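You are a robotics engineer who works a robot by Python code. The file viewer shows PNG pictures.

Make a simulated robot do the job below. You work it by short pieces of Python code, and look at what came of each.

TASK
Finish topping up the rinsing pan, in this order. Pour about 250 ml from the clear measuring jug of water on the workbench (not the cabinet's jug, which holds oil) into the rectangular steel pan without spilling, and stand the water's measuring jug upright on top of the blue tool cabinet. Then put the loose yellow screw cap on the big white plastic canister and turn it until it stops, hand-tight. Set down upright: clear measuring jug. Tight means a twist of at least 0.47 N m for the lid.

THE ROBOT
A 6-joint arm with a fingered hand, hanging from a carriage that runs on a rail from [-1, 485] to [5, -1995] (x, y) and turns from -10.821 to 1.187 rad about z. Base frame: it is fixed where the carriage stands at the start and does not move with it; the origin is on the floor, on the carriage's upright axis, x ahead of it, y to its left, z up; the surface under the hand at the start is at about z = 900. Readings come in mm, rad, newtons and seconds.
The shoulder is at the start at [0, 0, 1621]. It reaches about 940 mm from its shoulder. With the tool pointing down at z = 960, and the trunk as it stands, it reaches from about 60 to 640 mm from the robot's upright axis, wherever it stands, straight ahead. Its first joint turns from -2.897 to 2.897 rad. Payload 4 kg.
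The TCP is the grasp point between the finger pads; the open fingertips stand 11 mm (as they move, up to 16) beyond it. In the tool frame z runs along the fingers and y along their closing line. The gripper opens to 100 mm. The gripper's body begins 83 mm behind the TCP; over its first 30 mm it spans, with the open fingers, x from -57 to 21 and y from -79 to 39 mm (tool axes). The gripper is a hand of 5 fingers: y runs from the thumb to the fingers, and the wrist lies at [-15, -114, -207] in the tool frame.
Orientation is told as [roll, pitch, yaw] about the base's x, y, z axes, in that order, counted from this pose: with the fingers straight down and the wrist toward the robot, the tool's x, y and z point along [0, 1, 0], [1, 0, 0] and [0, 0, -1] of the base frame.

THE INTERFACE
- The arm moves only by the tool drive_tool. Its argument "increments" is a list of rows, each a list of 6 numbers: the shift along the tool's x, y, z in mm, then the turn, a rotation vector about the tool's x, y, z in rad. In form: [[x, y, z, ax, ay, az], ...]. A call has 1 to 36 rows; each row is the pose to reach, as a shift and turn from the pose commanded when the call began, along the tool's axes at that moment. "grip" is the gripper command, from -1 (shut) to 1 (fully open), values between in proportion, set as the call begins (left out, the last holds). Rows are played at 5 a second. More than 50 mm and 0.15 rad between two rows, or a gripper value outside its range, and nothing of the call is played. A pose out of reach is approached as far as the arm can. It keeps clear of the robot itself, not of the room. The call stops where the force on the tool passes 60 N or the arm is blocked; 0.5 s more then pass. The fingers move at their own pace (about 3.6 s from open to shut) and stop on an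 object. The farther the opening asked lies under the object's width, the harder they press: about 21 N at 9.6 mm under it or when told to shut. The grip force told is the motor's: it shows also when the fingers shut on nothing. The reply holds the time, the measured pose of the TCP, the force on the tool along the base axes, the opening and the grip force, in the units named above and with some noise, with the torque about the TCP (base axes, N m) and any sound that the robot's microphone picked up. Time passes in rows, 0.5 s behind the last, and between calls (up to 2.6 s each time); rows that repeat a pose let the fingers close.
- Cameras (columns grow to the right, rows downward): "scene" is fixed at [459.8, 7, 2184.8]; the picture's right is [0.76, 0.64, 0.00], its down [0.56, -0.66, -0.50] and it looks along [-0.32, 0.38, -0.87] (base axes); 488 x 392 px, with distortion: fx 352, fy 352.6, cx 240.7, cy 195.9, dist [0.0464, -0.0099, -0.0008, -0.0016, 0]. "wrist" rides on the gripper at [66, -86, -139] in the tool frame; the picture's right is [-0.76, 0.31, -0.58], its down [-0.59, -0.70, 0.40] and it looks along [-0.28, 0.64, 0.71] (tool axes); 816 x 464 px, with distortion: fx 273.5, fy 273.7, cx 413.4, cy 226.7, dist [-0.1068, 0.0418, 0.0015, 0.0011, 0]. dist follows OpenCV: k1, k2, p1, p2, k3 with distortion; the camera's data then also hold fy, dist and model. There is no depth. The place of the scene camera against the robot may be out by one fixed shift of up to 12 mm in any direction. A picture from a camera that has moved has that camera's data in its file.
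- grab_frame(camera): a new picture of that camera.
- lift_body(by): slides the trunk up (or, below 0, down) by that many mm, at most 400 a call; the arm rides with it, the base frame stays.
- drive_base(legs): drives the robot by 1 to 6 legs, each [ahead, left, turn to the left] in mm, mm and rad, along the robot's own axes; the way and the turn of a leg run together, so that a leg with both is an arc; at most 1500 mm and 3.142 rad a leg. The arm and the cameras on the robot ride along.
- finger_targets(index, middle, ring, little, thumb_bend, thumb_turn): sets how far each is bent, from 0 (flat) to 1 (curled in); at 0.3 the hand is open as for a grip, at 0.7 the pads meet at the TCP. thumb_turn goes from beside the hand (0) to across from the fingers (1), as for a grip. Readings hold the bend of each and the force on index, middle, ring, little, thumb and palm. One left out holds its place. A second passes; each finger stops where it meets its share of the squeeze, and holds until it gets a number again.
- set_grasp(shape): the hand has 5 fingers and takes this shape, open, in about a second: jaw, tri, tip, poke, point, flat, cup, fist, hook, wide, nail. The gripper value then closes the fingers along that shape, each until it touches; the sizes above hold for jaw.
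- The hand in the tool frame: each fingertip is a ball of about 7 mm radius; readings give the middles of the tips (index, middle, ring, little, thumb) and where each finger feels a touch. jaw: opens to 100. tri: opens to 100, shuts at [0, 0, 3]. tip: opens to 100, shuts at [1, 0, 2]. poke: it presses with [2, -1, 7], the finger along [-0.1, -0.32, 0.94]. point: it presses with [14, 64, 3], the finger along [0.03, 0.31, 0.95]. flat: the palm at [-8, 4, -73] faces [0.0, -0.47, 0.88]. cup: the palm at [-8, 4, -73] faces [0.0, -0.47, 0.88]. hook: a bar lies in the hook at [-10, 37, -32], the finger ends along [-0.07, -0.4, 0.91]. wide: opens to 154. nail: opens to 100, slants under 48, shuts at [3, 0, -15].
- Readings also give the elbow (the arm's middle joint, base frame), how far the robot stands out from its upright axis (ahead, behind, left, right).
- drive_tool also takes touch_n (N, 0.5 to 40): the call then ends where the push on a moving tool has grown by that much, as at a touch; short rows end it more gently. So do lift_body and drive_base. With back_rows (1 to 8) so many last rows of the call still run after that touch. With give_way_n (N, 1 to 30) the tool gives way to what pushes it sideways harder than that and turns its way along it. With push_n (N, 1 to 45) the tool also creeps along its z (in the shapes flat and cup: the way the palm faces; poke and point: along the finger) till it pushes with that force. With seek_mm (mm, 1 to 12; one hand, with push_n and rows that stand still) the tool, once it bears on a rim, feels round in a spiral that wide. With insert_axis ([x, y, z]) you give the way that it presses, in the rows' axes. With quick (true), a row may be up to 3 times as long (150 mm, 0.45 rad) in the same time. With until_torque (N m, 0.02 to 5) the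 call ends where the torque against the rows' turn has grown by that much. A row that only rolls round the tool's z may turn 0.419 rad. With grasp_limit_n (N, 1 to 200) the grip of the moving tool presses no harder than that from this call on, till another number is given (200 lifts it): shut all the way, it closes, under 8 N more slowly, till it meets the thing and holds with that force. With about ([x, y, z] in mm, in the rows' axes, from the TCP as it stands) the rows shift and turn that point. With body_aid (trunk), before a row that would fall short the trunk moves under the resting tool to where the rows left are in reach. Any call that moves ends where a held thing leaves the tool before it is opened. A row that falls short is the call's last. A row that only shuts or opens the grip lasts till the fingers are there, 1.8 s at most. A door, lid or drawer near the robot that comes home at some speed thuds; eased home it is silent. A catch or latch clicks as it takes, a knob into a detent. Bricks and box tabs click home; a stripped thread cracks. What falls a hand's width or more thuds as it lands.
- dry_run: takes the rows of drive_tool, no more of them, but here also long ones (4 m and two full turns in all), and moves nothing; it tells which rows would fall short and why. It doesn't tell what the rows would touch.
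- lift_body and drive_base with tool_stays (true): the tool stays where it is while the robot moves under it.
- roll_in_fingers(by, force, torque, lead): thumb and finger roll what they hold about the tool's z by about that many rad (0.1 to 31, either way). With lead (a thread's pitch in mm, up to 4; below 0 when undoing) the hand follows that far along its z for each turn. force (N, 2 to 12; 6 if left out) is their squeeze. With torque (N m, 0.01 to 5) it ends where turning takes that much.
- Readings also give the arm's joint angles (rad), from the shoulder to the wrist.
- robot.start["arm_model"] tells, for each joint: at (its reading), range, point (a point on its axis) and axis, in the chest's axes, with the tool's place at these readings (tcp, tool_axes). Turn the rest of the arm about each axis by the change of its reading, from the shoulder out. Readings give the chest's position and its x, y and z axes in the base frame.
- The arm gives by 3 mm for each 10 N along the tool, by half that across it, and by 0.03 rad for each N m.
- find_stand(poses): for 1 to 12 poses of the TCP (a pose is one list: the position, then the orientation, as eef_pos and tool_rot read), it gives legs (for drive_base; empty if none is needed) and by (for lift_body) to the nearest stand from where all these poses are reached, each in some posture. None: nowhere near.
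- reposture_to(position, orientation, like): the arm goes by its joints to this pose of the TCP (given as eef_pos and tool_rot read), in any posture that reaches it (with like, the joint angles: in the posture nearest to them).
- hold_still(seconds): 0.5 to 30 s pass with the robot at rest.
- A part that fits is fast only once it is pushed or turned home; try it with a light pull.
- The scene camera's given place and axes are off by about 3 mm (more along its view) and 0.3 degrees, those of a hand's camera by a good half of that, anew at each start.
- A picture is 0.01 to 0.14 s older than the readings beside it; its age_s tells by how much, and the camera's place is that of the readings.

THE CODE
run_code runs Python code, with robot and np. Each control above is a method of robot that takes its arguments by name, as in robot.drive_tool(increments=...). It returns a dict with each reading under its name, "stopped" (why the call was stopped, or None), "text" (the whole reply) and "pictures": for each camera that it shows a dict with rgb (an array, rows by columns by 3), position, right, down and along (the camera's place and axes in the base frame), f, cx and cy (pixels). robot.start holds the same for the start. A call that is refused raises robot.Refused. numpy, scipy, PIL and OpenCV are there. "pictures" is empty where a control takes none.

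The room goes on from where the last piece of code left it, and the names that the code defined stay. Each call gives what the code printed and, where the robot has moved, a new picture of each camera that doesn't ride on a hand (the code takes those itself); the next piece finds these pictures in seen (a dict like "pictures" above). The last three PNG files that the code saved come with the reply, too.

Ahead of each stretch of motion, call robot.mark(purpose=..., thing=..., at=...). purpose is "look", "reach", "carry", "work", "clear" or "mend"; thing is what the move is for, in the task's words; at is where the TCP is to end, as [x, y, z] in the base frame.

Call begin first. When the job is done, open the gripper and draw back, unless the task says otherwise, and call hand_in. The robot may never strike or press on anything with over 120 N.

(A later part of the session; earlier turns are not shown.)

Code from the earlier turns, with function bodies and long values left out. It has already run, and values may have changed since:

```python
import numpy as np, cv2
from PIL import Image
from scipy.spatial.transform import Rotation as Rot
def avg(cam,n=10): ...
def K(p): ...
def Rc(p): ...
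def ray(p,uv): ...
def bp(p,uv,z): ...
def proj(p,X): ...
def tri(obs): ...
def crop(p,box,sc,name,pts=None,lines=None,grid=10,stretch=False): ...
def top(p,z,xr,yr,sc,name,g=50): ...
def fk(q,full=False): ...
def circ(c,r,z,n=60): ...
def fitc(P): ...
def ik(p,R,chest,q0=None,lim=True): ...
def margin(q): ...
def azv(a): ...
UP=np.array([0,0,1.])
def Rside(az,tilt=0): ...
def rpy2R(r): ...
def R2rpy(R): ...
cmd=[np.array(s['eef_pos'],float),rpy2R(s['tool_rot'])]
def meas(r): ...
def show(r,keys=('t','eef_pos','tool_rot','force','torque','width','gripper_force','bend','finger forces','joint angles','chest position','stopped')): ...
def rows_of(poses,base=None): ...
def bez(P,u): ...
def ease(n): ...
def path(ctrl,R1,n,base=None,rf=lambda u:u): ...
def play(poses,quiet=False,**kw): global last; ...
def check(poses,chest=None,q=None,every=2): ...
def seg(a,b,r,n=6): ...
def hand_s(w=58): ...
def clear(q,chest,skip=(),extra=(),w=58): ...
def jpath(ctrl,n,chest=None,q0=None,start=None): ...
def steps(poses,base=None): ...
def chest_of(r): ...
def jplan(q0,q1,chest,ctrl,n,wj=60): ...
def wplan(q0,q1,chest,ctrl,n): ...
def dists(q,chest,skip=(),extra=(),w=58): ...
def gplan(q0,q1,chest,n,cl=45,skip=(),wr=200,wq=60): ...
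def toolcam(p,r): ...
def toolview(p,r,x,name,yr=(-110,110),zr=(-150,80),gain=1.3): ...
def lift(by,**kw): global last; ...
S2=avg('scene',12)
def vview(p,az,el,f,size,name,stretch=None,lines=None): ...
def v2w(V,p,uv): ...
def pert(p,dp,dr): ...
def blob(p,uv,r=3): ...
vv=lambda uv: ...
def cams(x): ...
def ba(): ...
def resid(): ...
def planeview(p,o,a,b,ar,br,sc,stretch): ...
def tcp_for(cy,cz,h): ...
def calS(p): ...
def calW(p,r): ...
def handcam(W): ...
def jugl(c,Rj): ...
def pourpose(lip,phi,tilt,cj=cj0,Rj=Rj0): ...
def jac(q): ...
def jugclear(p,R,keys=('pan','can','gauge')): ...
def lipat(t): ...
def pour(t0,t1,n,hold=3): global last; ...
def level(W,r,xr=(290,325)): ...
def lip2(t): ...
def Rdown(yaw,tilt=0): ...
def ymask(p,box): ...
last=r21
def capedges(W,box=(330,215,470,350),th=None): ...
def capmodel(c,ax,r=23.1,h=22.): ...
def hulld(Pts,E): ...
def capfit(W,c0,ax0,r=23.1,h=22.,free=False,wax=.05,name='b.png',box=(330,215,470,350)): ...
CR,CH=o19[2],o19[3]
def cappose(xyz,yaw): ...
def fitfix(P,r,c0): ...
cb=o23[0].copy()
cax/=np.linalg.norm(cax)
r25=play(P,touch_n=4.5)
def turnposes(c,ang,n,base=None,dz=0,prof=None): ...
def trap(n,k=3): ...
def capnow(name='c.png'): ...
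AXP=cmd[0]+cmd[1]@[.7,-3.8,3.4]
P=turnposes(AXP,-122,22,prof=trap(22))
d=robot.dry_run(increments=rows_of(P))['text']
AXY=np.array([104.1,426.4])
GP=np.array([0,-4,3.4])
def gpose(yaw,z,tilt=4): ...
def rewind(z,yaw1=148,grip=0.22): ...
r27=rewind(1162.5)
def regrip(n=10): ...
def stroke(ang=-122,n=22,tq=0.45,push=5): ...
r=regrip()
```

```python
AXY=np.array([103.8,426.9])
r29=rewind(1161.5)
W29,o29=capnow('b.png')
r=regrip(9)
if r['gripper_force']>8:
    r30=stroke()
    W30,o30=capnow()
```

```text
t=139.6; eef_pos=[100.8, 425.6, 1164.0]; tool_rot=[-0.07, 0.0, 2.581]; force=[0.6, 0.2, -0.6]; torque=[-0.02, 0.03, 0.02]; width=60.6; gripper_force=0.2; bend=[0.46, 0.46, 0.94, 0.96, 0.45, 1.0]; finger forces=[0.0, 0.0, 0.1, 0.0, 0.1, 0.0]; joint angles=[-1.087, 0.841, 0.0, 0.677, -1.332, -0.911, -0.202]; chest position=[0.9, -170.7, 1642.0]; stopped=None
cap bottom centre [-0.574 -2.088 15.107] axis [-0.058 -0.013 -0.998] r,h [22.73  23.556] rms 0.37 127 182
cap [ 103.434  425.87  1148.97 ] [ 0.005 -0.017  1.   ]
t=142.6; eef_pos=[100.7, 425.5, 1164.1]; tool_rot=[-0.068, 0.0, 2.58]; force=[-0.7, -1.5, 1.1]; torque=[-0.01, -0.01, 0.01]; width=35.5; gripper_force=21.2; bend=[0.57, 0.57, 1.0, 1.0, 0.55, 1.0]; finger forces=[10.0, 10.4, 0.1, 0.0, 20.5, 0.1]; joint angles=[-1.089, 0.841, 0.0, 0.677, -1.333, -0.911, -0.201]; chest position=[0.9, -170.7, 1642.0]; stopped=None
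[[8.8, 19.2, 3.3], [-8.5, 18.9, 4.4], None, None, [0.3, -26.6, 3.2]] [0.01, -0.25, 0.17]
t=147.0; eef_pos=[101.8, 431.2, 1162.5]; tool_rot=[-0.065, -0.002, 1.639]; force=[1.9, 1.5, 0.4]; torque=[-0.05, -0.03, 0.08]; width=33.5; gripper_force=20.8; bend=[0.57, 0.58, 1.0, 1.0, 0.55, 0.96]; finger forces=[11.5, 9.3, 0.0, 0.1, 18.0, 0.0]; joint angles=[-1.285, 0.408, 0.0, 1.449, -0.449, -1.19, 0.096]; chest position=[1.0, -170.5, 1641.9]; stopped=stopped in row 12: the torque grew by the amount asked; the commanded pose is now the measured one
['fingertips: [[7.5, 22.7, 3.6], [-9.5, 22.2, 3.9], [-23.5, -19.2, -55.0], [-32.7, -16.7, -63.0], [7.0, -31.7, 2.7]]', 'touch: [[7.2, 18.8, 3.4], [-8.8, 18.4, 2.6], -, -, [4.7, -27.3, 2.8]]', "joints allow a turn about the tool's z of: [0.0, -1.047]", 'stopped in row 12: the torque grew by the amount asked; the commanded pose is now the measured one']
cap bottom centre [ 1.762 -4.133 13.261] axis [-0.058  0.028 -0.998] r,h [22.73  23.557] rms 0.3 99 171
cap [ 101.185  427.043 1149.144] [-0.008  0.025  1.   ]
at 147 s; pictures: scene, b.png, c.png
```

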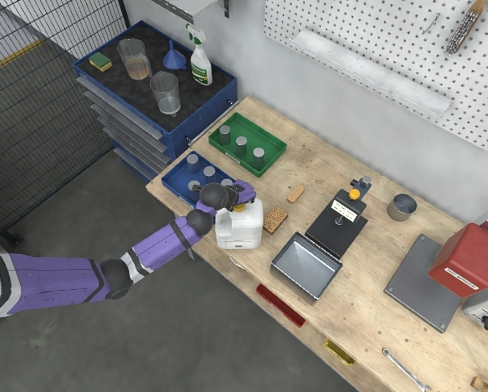

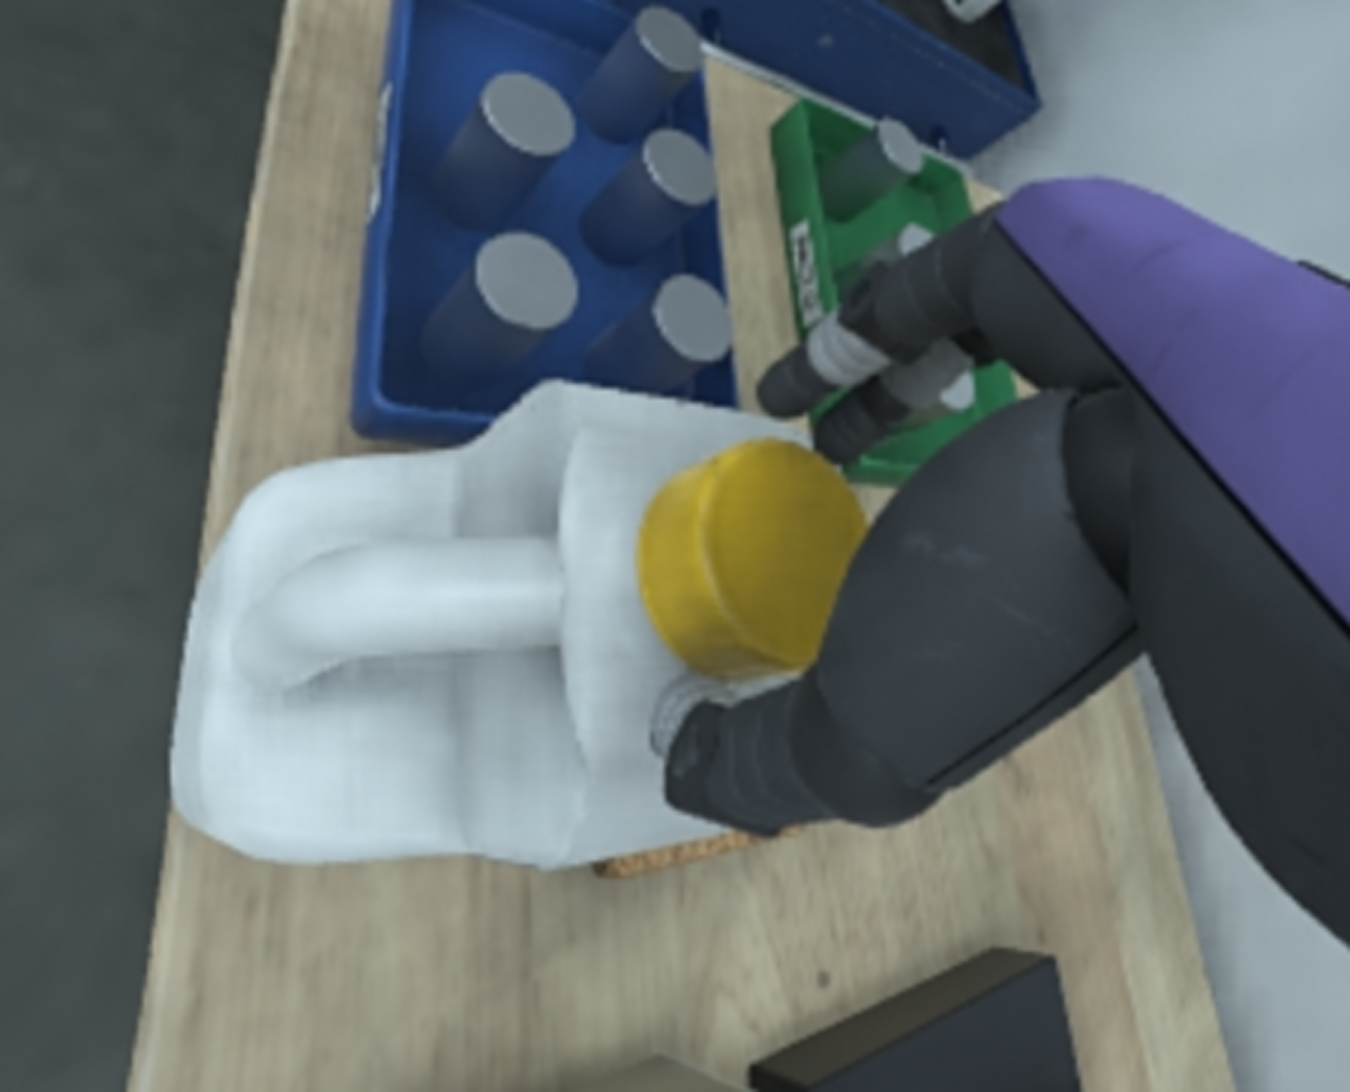

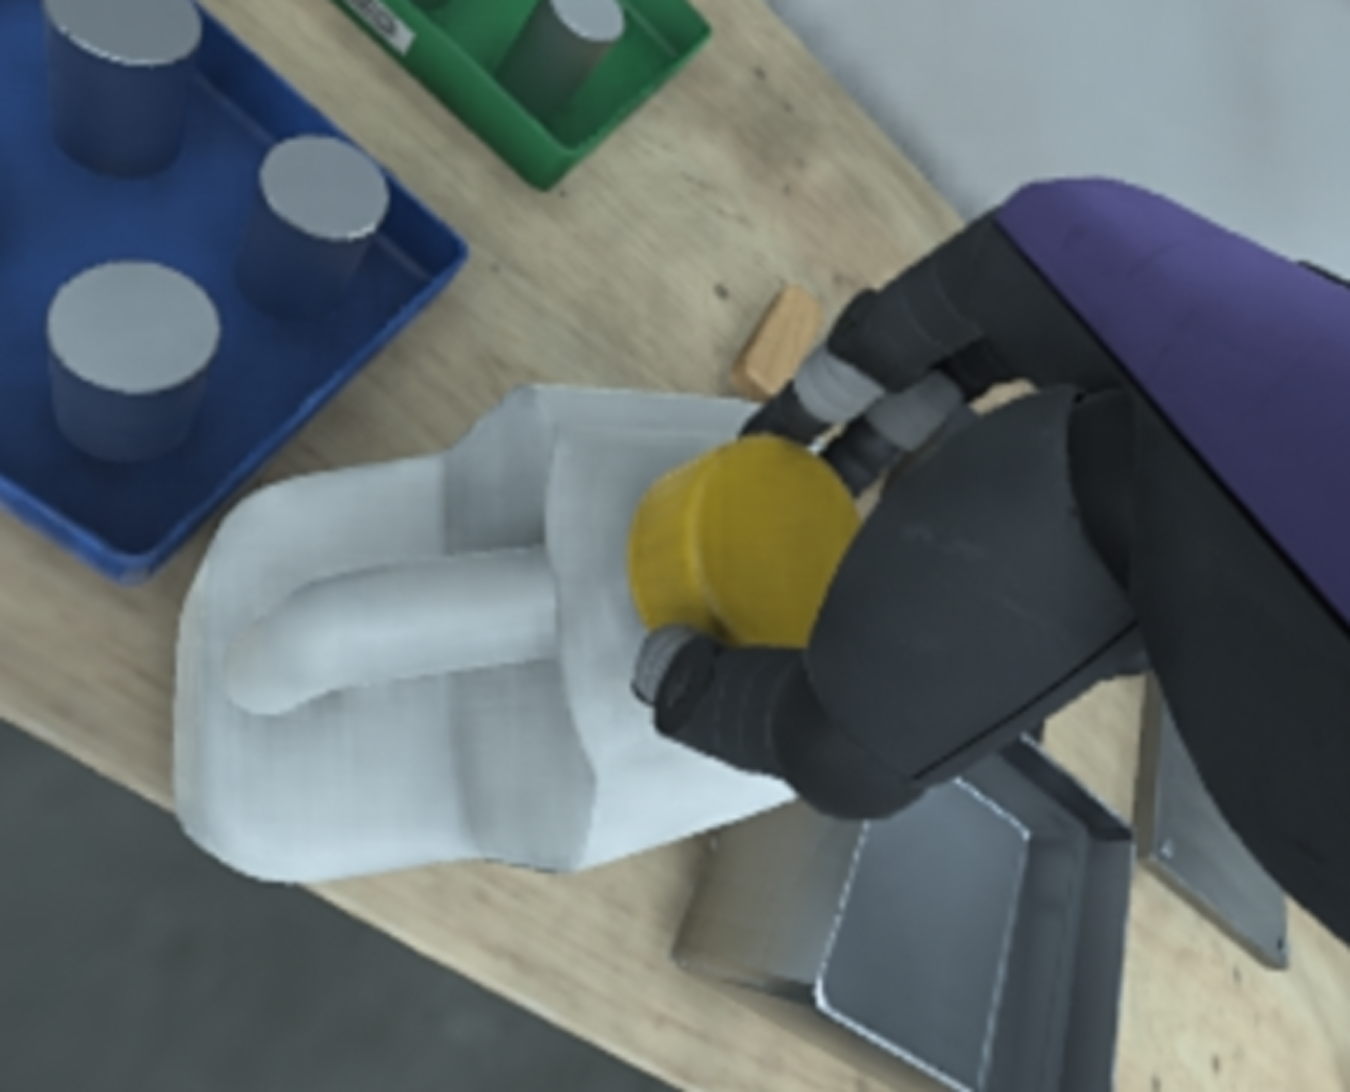

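```python
S30=avg('scene',10);W30=avg('wrist',8);C30=calW(W30,r30)
crop(S2,(150,130,350,310),4,'a.png',grid=0);crop(S30,(150,130,350,310),4,'b.png',grid=0)
Image.fromarray(np.hstack([np.array(Image.open('a.png')),np.array(Image.open('b.png'))])).save('a.png')
EX,EY=np.array([1.,0,0]),np.array([0,1.,0])
Image.fromarray(np.hstack([planeview(c,[0,0,1115],EX,EY,(10,200),(320,520),4,(90,230)) for c in(calW(W29,r29),C30)])).save('b.png')
Image.fromarray(np.hstack([planeview(c,[0,0,940],EX,EY,(-120,260),(300,680),2,(10,220)) for c in(calW(W29,r29),C30)])).save('c.png')
```

```text
at 147 s; pictures: a.png, b.png, c.png
```

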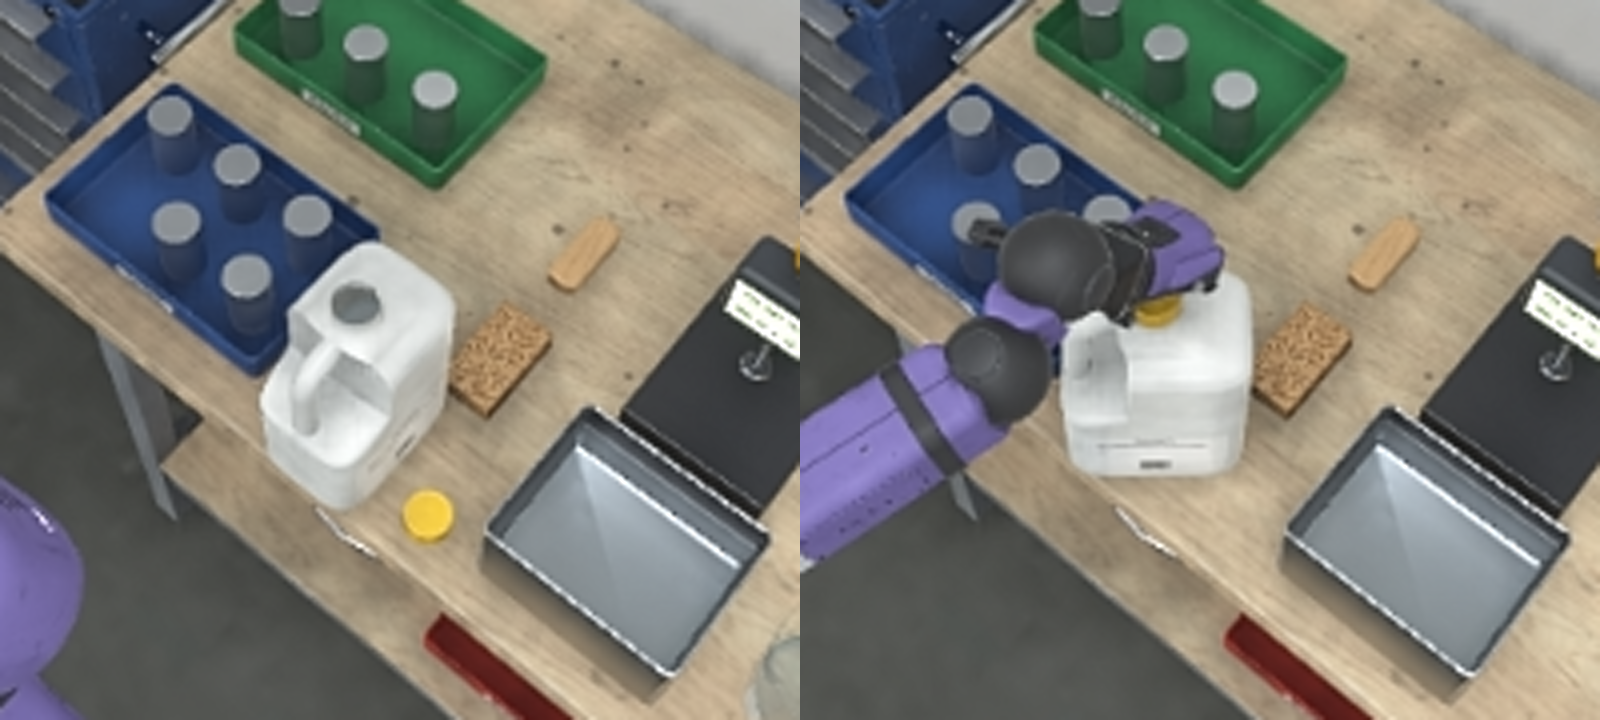

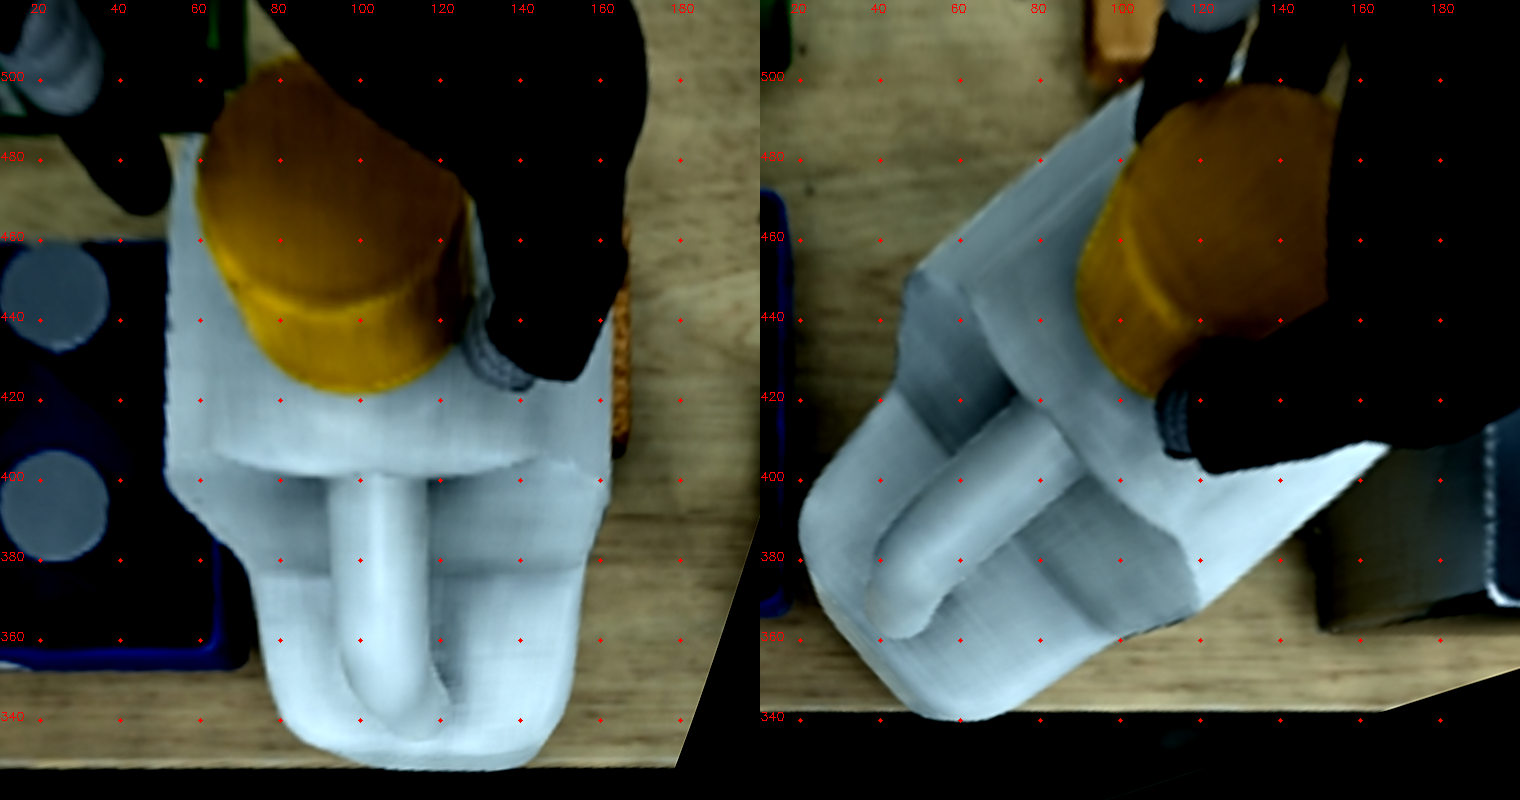

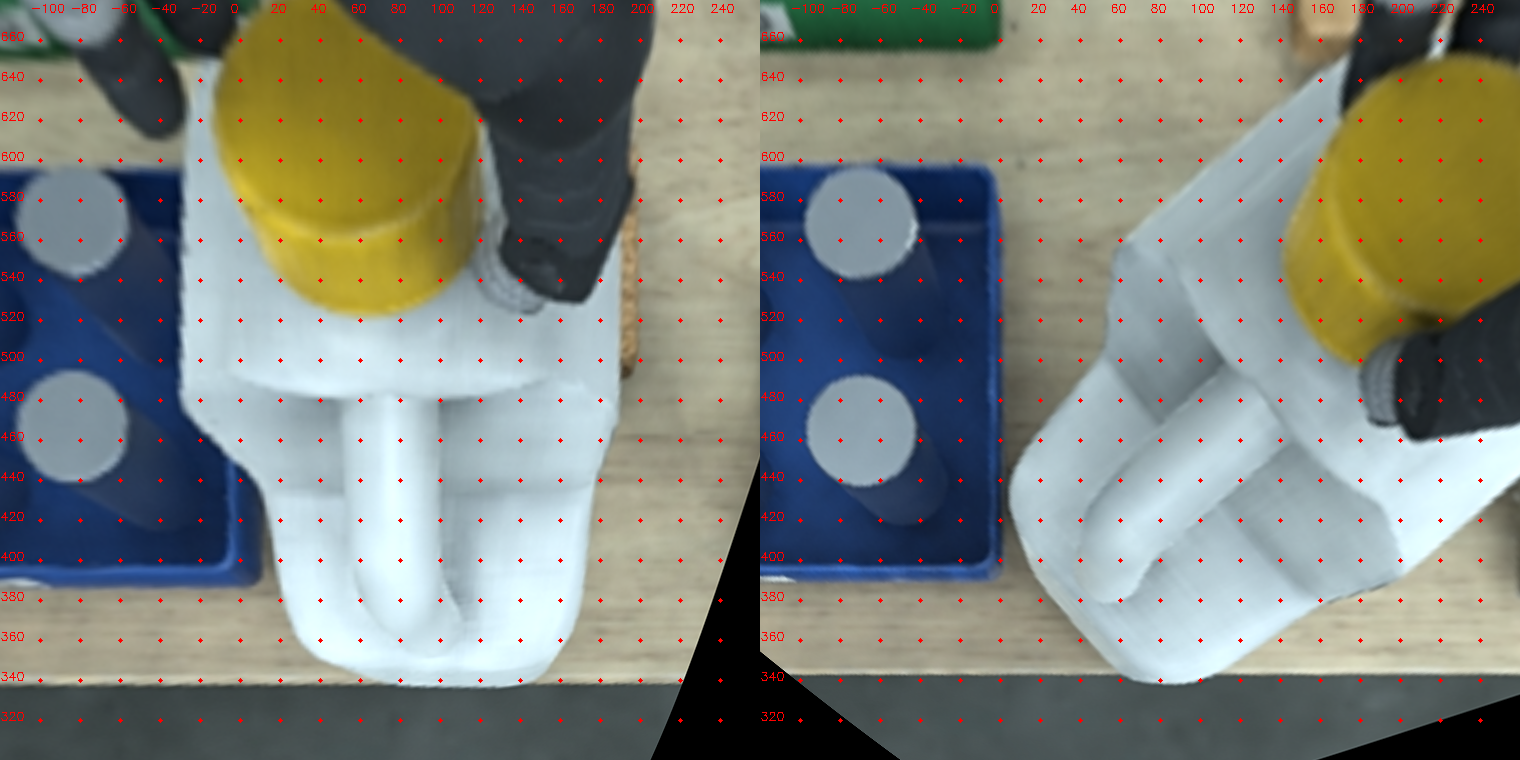

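```python
robot.mark(purpose='mend',thing='big white plastic canister',at=[101,427,1165])
cmd[:]=meas(last)
AXY=np.array([102.6,426.8])
P=turnposes(np.r_[AXY,cmd[0][2]],22,10,prof=np.r_[0,0,trap(8,2)])
P=[(p+[0,0,min(2.5,1.25*(i+1))],R) for i,(p,R) in enumerate(P)]
r31=play(P+[P[-1]]*3);print(r31['mean force'],r31['fingertips'],r31.get('touch'))
def canview(r,name='b.png'):
    W=avg('wrist',6)
    Image.fromarray(np.hstack([planeview(c,[0,0,1115],EX,EY,(10,200),(320,520),4,(70,230)) for c in(calW(W29,r29),calW(W,r))])).save(name);return W
W31=canview(r31)
```

```text
t=149.8; eef_pos=[99.6, 430.2, 1163.0]; tool_rot=[-0.067, -0.003, 2.014]; force=[-0.3, -0.9, -5.5]; torque=[0.06, 0.0, -0.27]; width=32.8; gripper_force=21.0; bend=[0.57, 0.57, 1.0, 1.0, 0.55, 1.0]; finger forces=[9.6, 13.0, 0.1, 0.1, 20.0, 0.0]; joint angles=[-1.154, 0.545, 0.0, 1.246, -1.038, -1.059, 0.206]; chest position=[0.9, -171.0, 1642.0]; stopped=None
[-0.05, -0.74, -5.68] [[10.0, 22.8, 3.6], [-9.6, 22.2, 4.0], [-23.5, -19.2, -55.0], [-32.7, -16.7, -63.0], [2.2, -32.3, 3.7]] [[7.6, 19.1, 4.7], [-8.0, 19.4, 4.2], None, None, [1.9, -27.5, 2.3]]
at 150 s; pictures: scene, b.png
```

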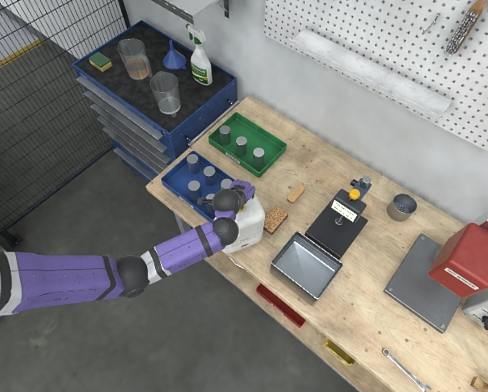

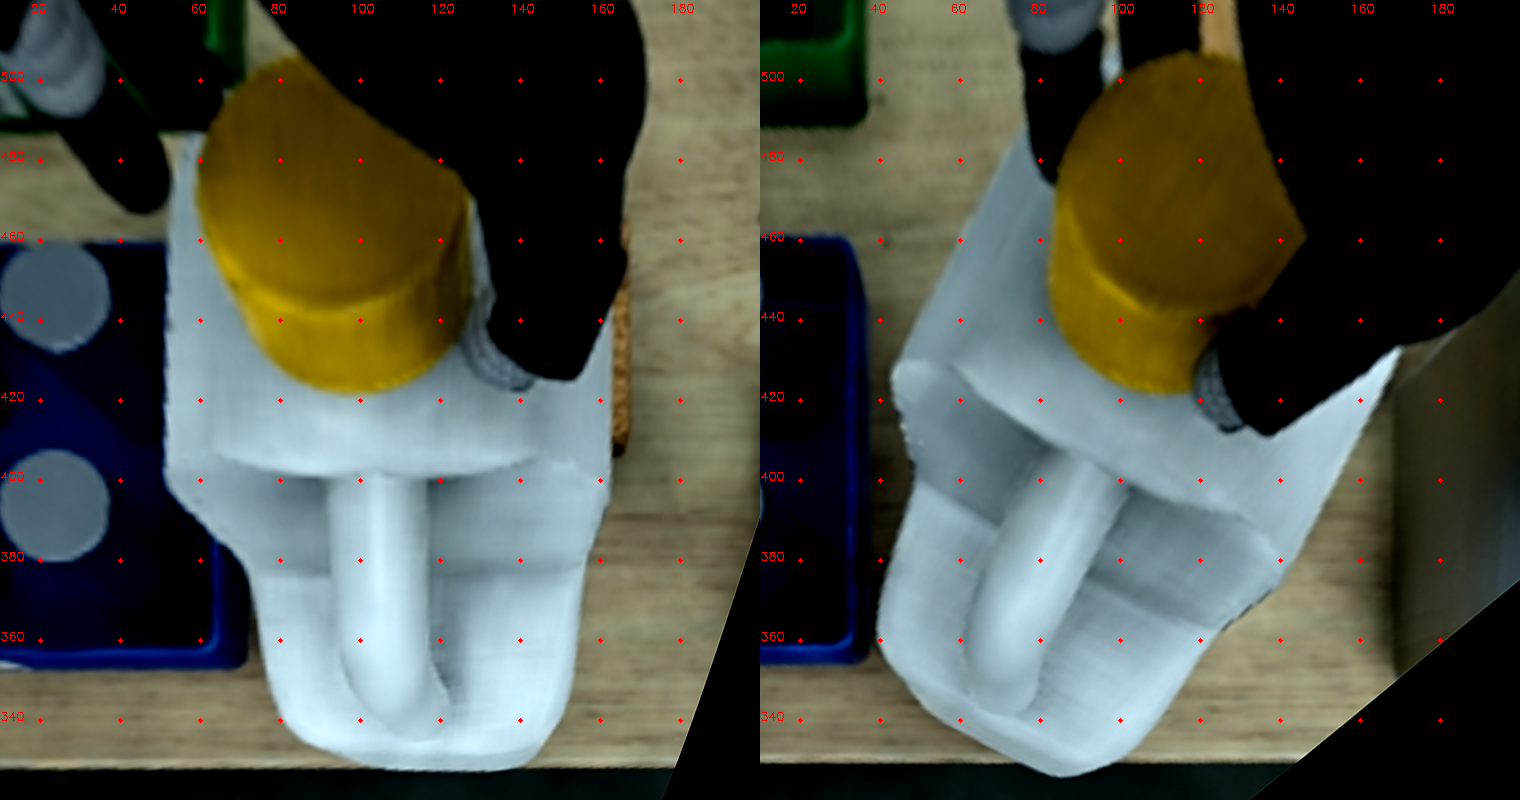

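```python
P=turnposes(np.r_[AXY,cmd[0][2]],31,10,prof=trap(10,2))
r32=play(P);print(r32['fingertips'],r32.get('touch'))
W32=canview(r32)
```

```text
t=152.1; eef_pos=[98.5, 429.5, 1163.6]; tool_rot=[-0.069, -0.001, 2.549]; force=[1.4, -1.1, -3.9]; torque=[0.0, 0.04, -0.25]; width=32.8; gripper_force=21.1; bend=[0.57, 0.57, 1.0, 1.0, 0.55, 1.0]; finger forces=[10.3, 12.0, 0.0, 0.1, 19.3, 0.0]; joint angles=[-1.094, 0.822, 0.0, 0.716, -1.323, -0.913, -0.166]; chest position=[0.9, -170.7, 1642.0]; stopped=None
[[10.0, 22.8, 3.6], [-9.6, 22.2, 4.0], [-23.5, -19.2, -55.0], [-32.7, -16.7, -63.0], [0.4, -31.6, 2.9]] [[7.9, 19.0, 4.4], [-8.4, 19.6, 4.1], None, None, [0.5, -27.7, 3.0]]
at 152 s; pictures: scene, b.png
```

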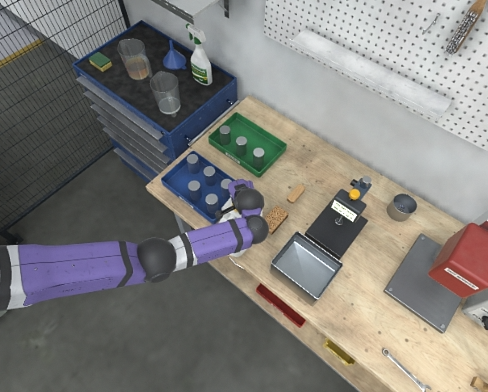

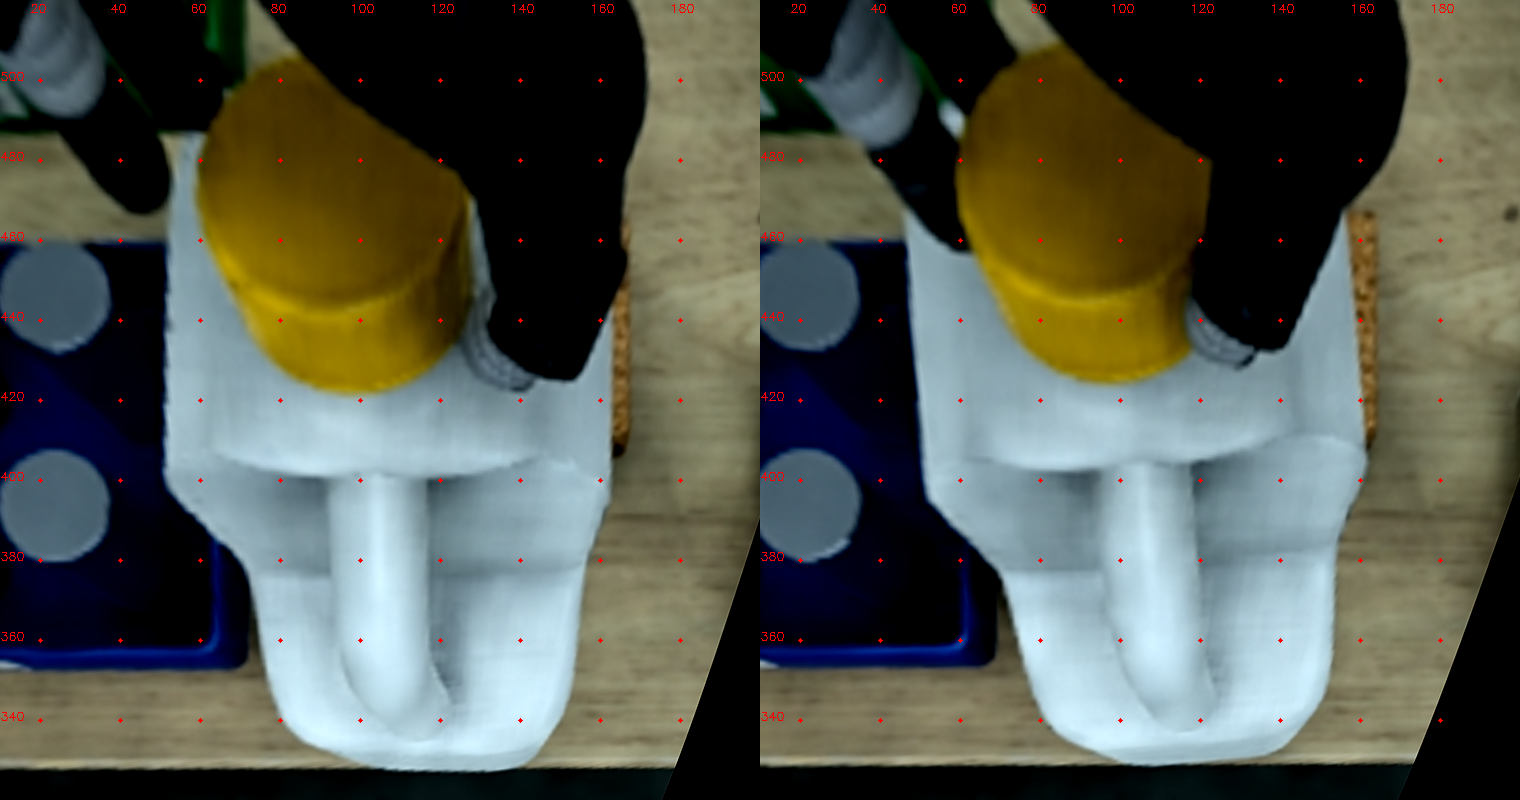

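```python
robot.mark(purpose='work',thing='yellow screw cap on the big white plastic canister',at=[100,429,1160])
AXY=np.array([102.3,427.2])
def tighten(ang,n,push,pre=0):
    cmd[:]=meas(last)
    P=turnposes(np.r_[AXY,cmd[0][2]],ang,n,prof=np.r_[np.zeros(pre),np.arange(1,n+1)/n])
    r=play(P,push_n=push,insert_axis=[float(a) for a in cmd[1].T@-UP])
    print([l for l in r['text'].split('\n') if l.split(':')[0] not in('t','eef_pos','tool_rot','force','torque','width','gripper_force','shape','bend','finger forces','joint angles','elbow','trunk travel left (down, up)','robot x, y, heading','stands out','chest position','chest axes')]);return r
r33=tighten(-9,9,15,pre=3)
W33=canview(r33)
crop(W33,(150,100,600,464),3,'c.png',grid=0)
```

```text
t=155.1; eef_pos=[98.0, 430.8, 1160.9]; tool_rot=[-0.065, -0.002, 2.406]; force=[-1.8, -7.2, 16.0]; torque=[-0.06, -0.06, 0.19]; width=34.3; gripper_force=20.9; bend=[0.58, 0.57, 1.0, 1.0, 0.55, 1.0]; finger forces=[11.1, 12.9, 0.0, 0.0, 24.5, 0.1]; joint angles=[-1.103, 0.738, 0.0, 0.878, -1.278, -0.934, -0.035]; chest position=[0.9, -170.6, 1642.1]; stopped=None
['fingertips: [[10.0, 22.8, 3.6], [-8.9, 23.5, 4.3], [-23.5, -19.2, -55.0], [-32.7, -16.7, -63.0], [-0.4, -31.9, 2.6]]', 'touch: [[9.5, 18.1, 3.9], [-8.2, 18.6, 3.6], -, -, [-1.3, -26.9, 2.4]]', "joints allow a turn about the tool's z of: [0.873, -0.349]"]
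at 155 s; pictures: scene, b.png, c.png
```

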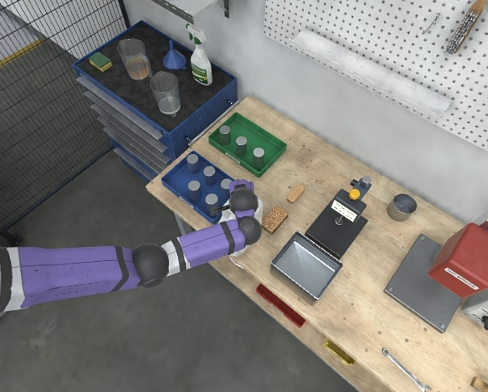

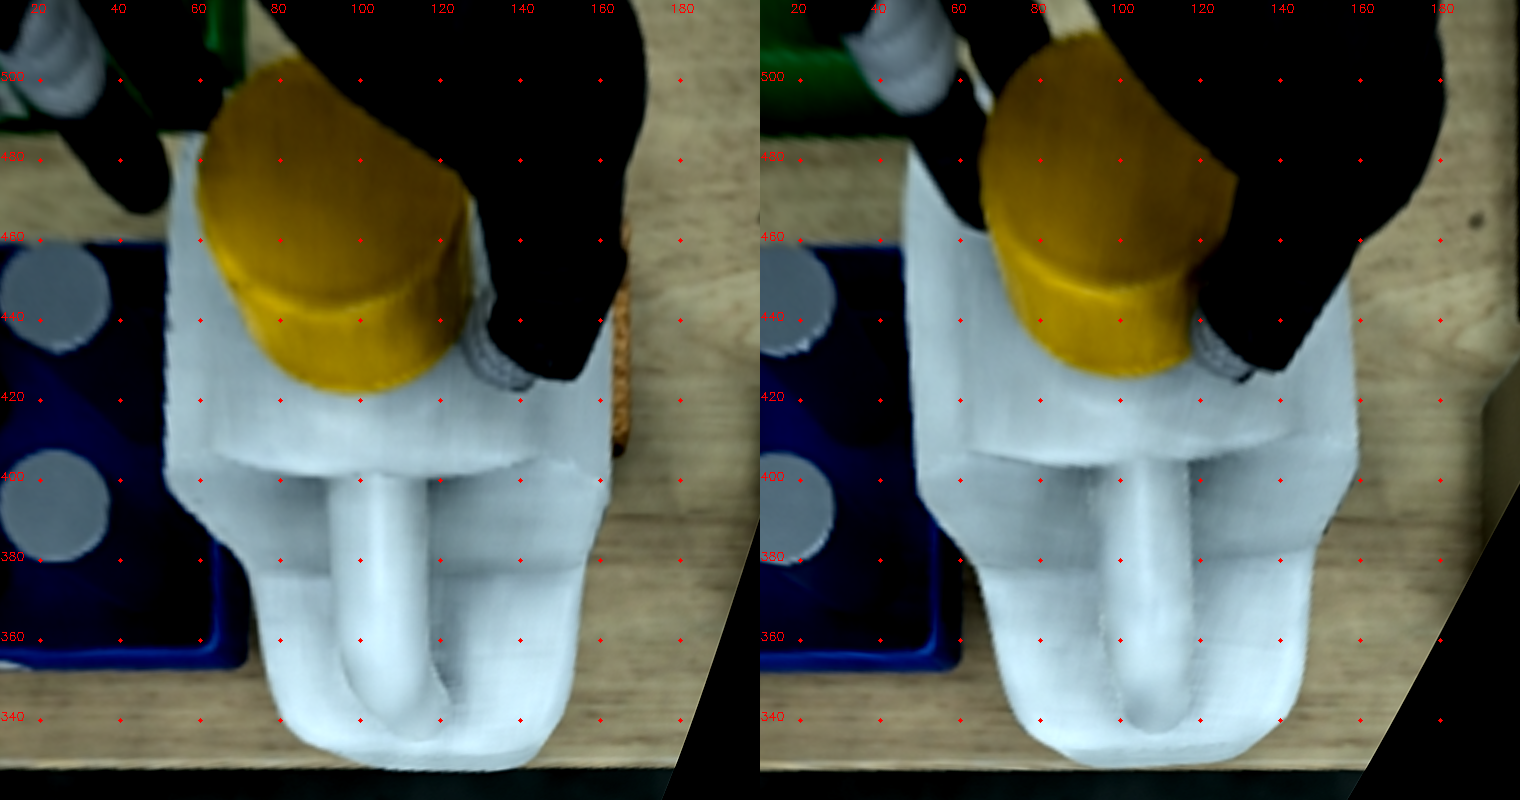

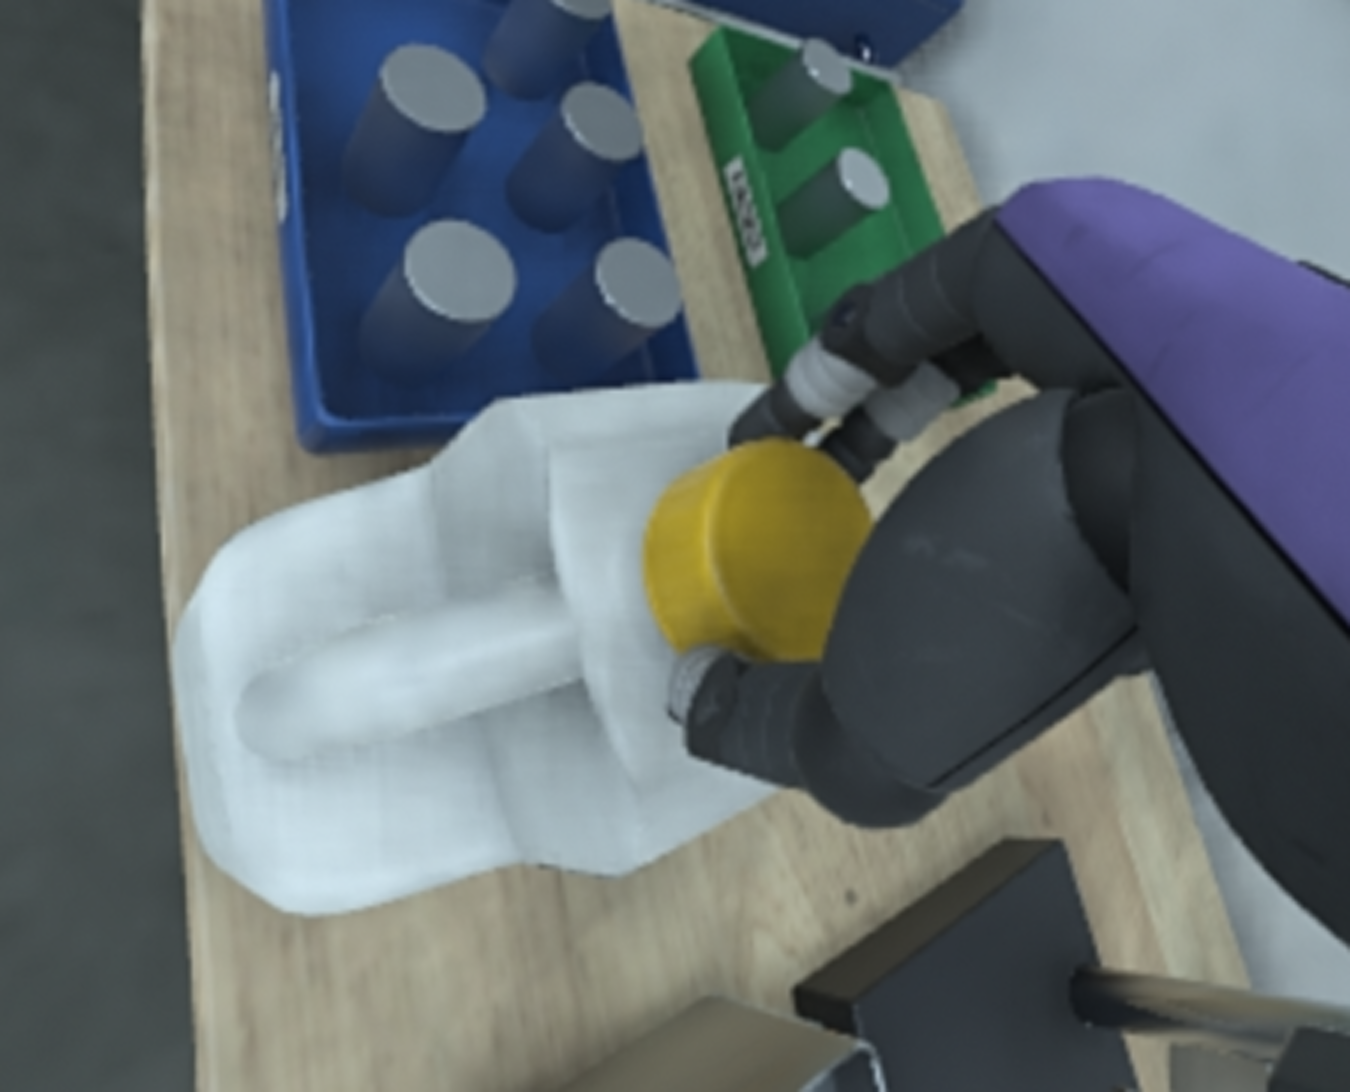

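```python
def tighten(ang,n,push,shift=(0,0),hold=0):
    cmd[:]=meas(last)
    P=turnposes(np.r_[AXY,cmd[0][2]],ang,n,prof=np.r_[np.arange(1,n+1)/n,np.ones(hold)])
    P=[(p+np.r_[shift,0]*min(1,(i+1)/3),R) for i,(p,R) in enumerate(P)]
    r=play(P,push_n=push,insert_axis=[float(a) for a in cmd[1].T@-UP])
    print([l for l in r['text'].split('\n') if l.split(':')[0] not in('t','eef_pos','tool_rot','force','torque','width','gripper_force','shape','bend','finger forces','joint angles','elbow','trunk travel left (down, up)','robot x, y, heading','stands out','chest position','chest axes')])
    d=(np.array(r['eef_pos'][:2])-AXY)/1e3;F=r['force'];print('axis torque',r['torque'][2]+d[0]*F[1]-d[1]*F[0]);return r
AXY=np.array([101.0,427.8])
r34=tighten(-10,9,15,shift=(-.3,-1.5))
W34=canview(r34)
```

```text
t=157.3; eef_pos=[97.4, 432.0, 1160.1]; tool_rot=[-0.068, -0.009, 2.241]; force=[-3.7, -2.1, 14.3]; torque=[0.07, -0.02, 0.44]; width=34.5; gripper_force=21.0; bend=[0.58, 0.56, 1.0, 1.0, 0.58, 1.0]; finger forces=[11.9, 14.3, 0.0, 0.0, 21.6, 0.0]; joint angles=[-1.119, 0.646, 0.0, 1.054, -1.199, -0.972, 0.087]; chest position=[0.8, -170.2, 1642.1]; stopped=None
['fingertips: [[10.0, 22.8, 3.6], [-8.1, 25.1, 4.5], [-23.5, -19.2, -55.0], [-32.7, -16.7, -63.0], [-3.9, -30.5, 2.1]]', 'touch: [[8.3, 18.2, 3.7], [-7.4, 20.0, 4.2], -, -, [-5.4, -26.1, 2.7]]', "joints allow a turn about the tool's z of: [0.698, -0.524]"]
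axis torque 0.46309999999999996
at 157 s; pictures: scene, b.png
```

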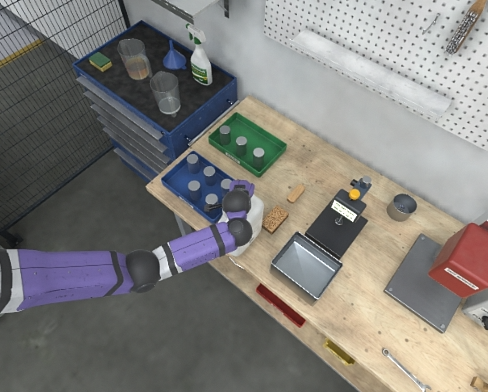

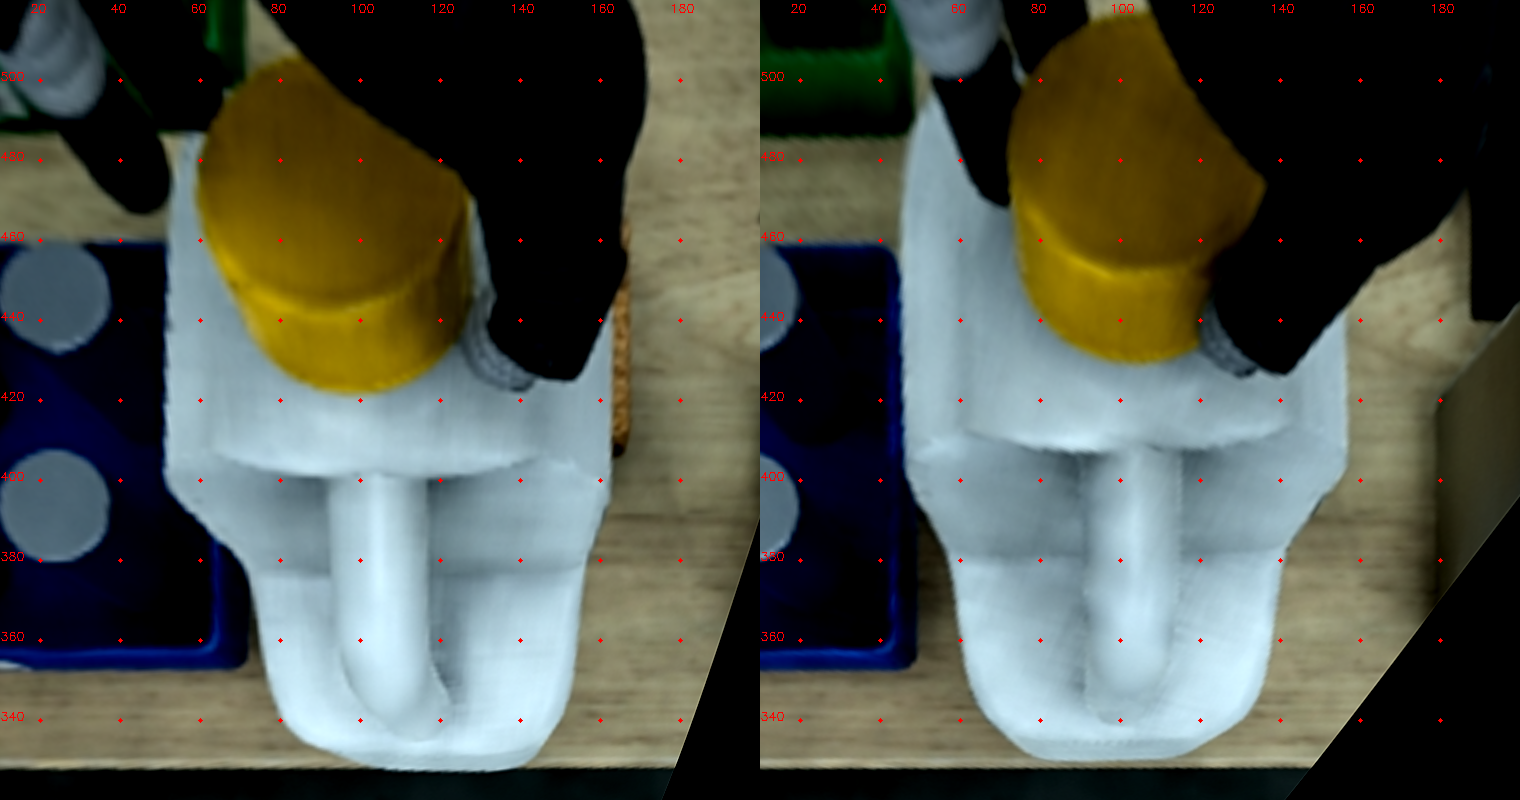

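```python
AXY=np.array([100.8,429.5])
r35=tighten(-8,8,18,shift=(-.8,-1.2),hold=2)
W35=canview(r35)
S35=avg('scene',8)
crop(S2,(200,170,300,275),8,'a.png',grid=10);crop(S35,(200,170,300,275),8,'c.png',grid=10)
Image.fromarray(np.hstack([np.array(Image.open('a.png')),np.array(Image.open('c.png'))])).save('a.png')
crop(W35,(300,215,460,370),7,'c.png',stretch=(30,220),grid=0)
```

```text
t=159.5; eef_pos=[96.3, 430.9, 1159.8]; tool_rot=[-0.073, -0.014, 2.103]; force=[-4.3, -3.4, 18.9]; torque=[0.1, 0.04, 0.32]; width=34.5; gripper_force=20.7; bend=[0.59, 0.56, 1.0, 1.0, 0.58, 1.0]; finger forces=[12.5, 14.5, 0.0, 0.0, 22.6, 0.0]; joint angles=[-1.14, 0.569, 0.0, 1.189, -1.093, -1.011, 0.15]; chest position=[0.7, -170.2, 1642.1]; stopped=None
['mean force: [-4.3, -2.56, 18.02]', 'fingertips: [[9.5, 20.7, 2.7], [-8.1, 25.1, 4.5], [-23.5, -19.2, -55.0], [-32.7, -16.7, -63.0], [-9.4, -29.9, 2.5]]', 'touch: [[7.8, 17.2, 4.2], [-7.7, 21.7, 3.4], -, -, [-9.1, -25.7, 2.2]]', "joints allow a turn about the tool's z of: [0.524, -0.524]"]
axis torque 0.3413199999999999
at 160 s; pictures: scene, b.png, a.png, c.png
```

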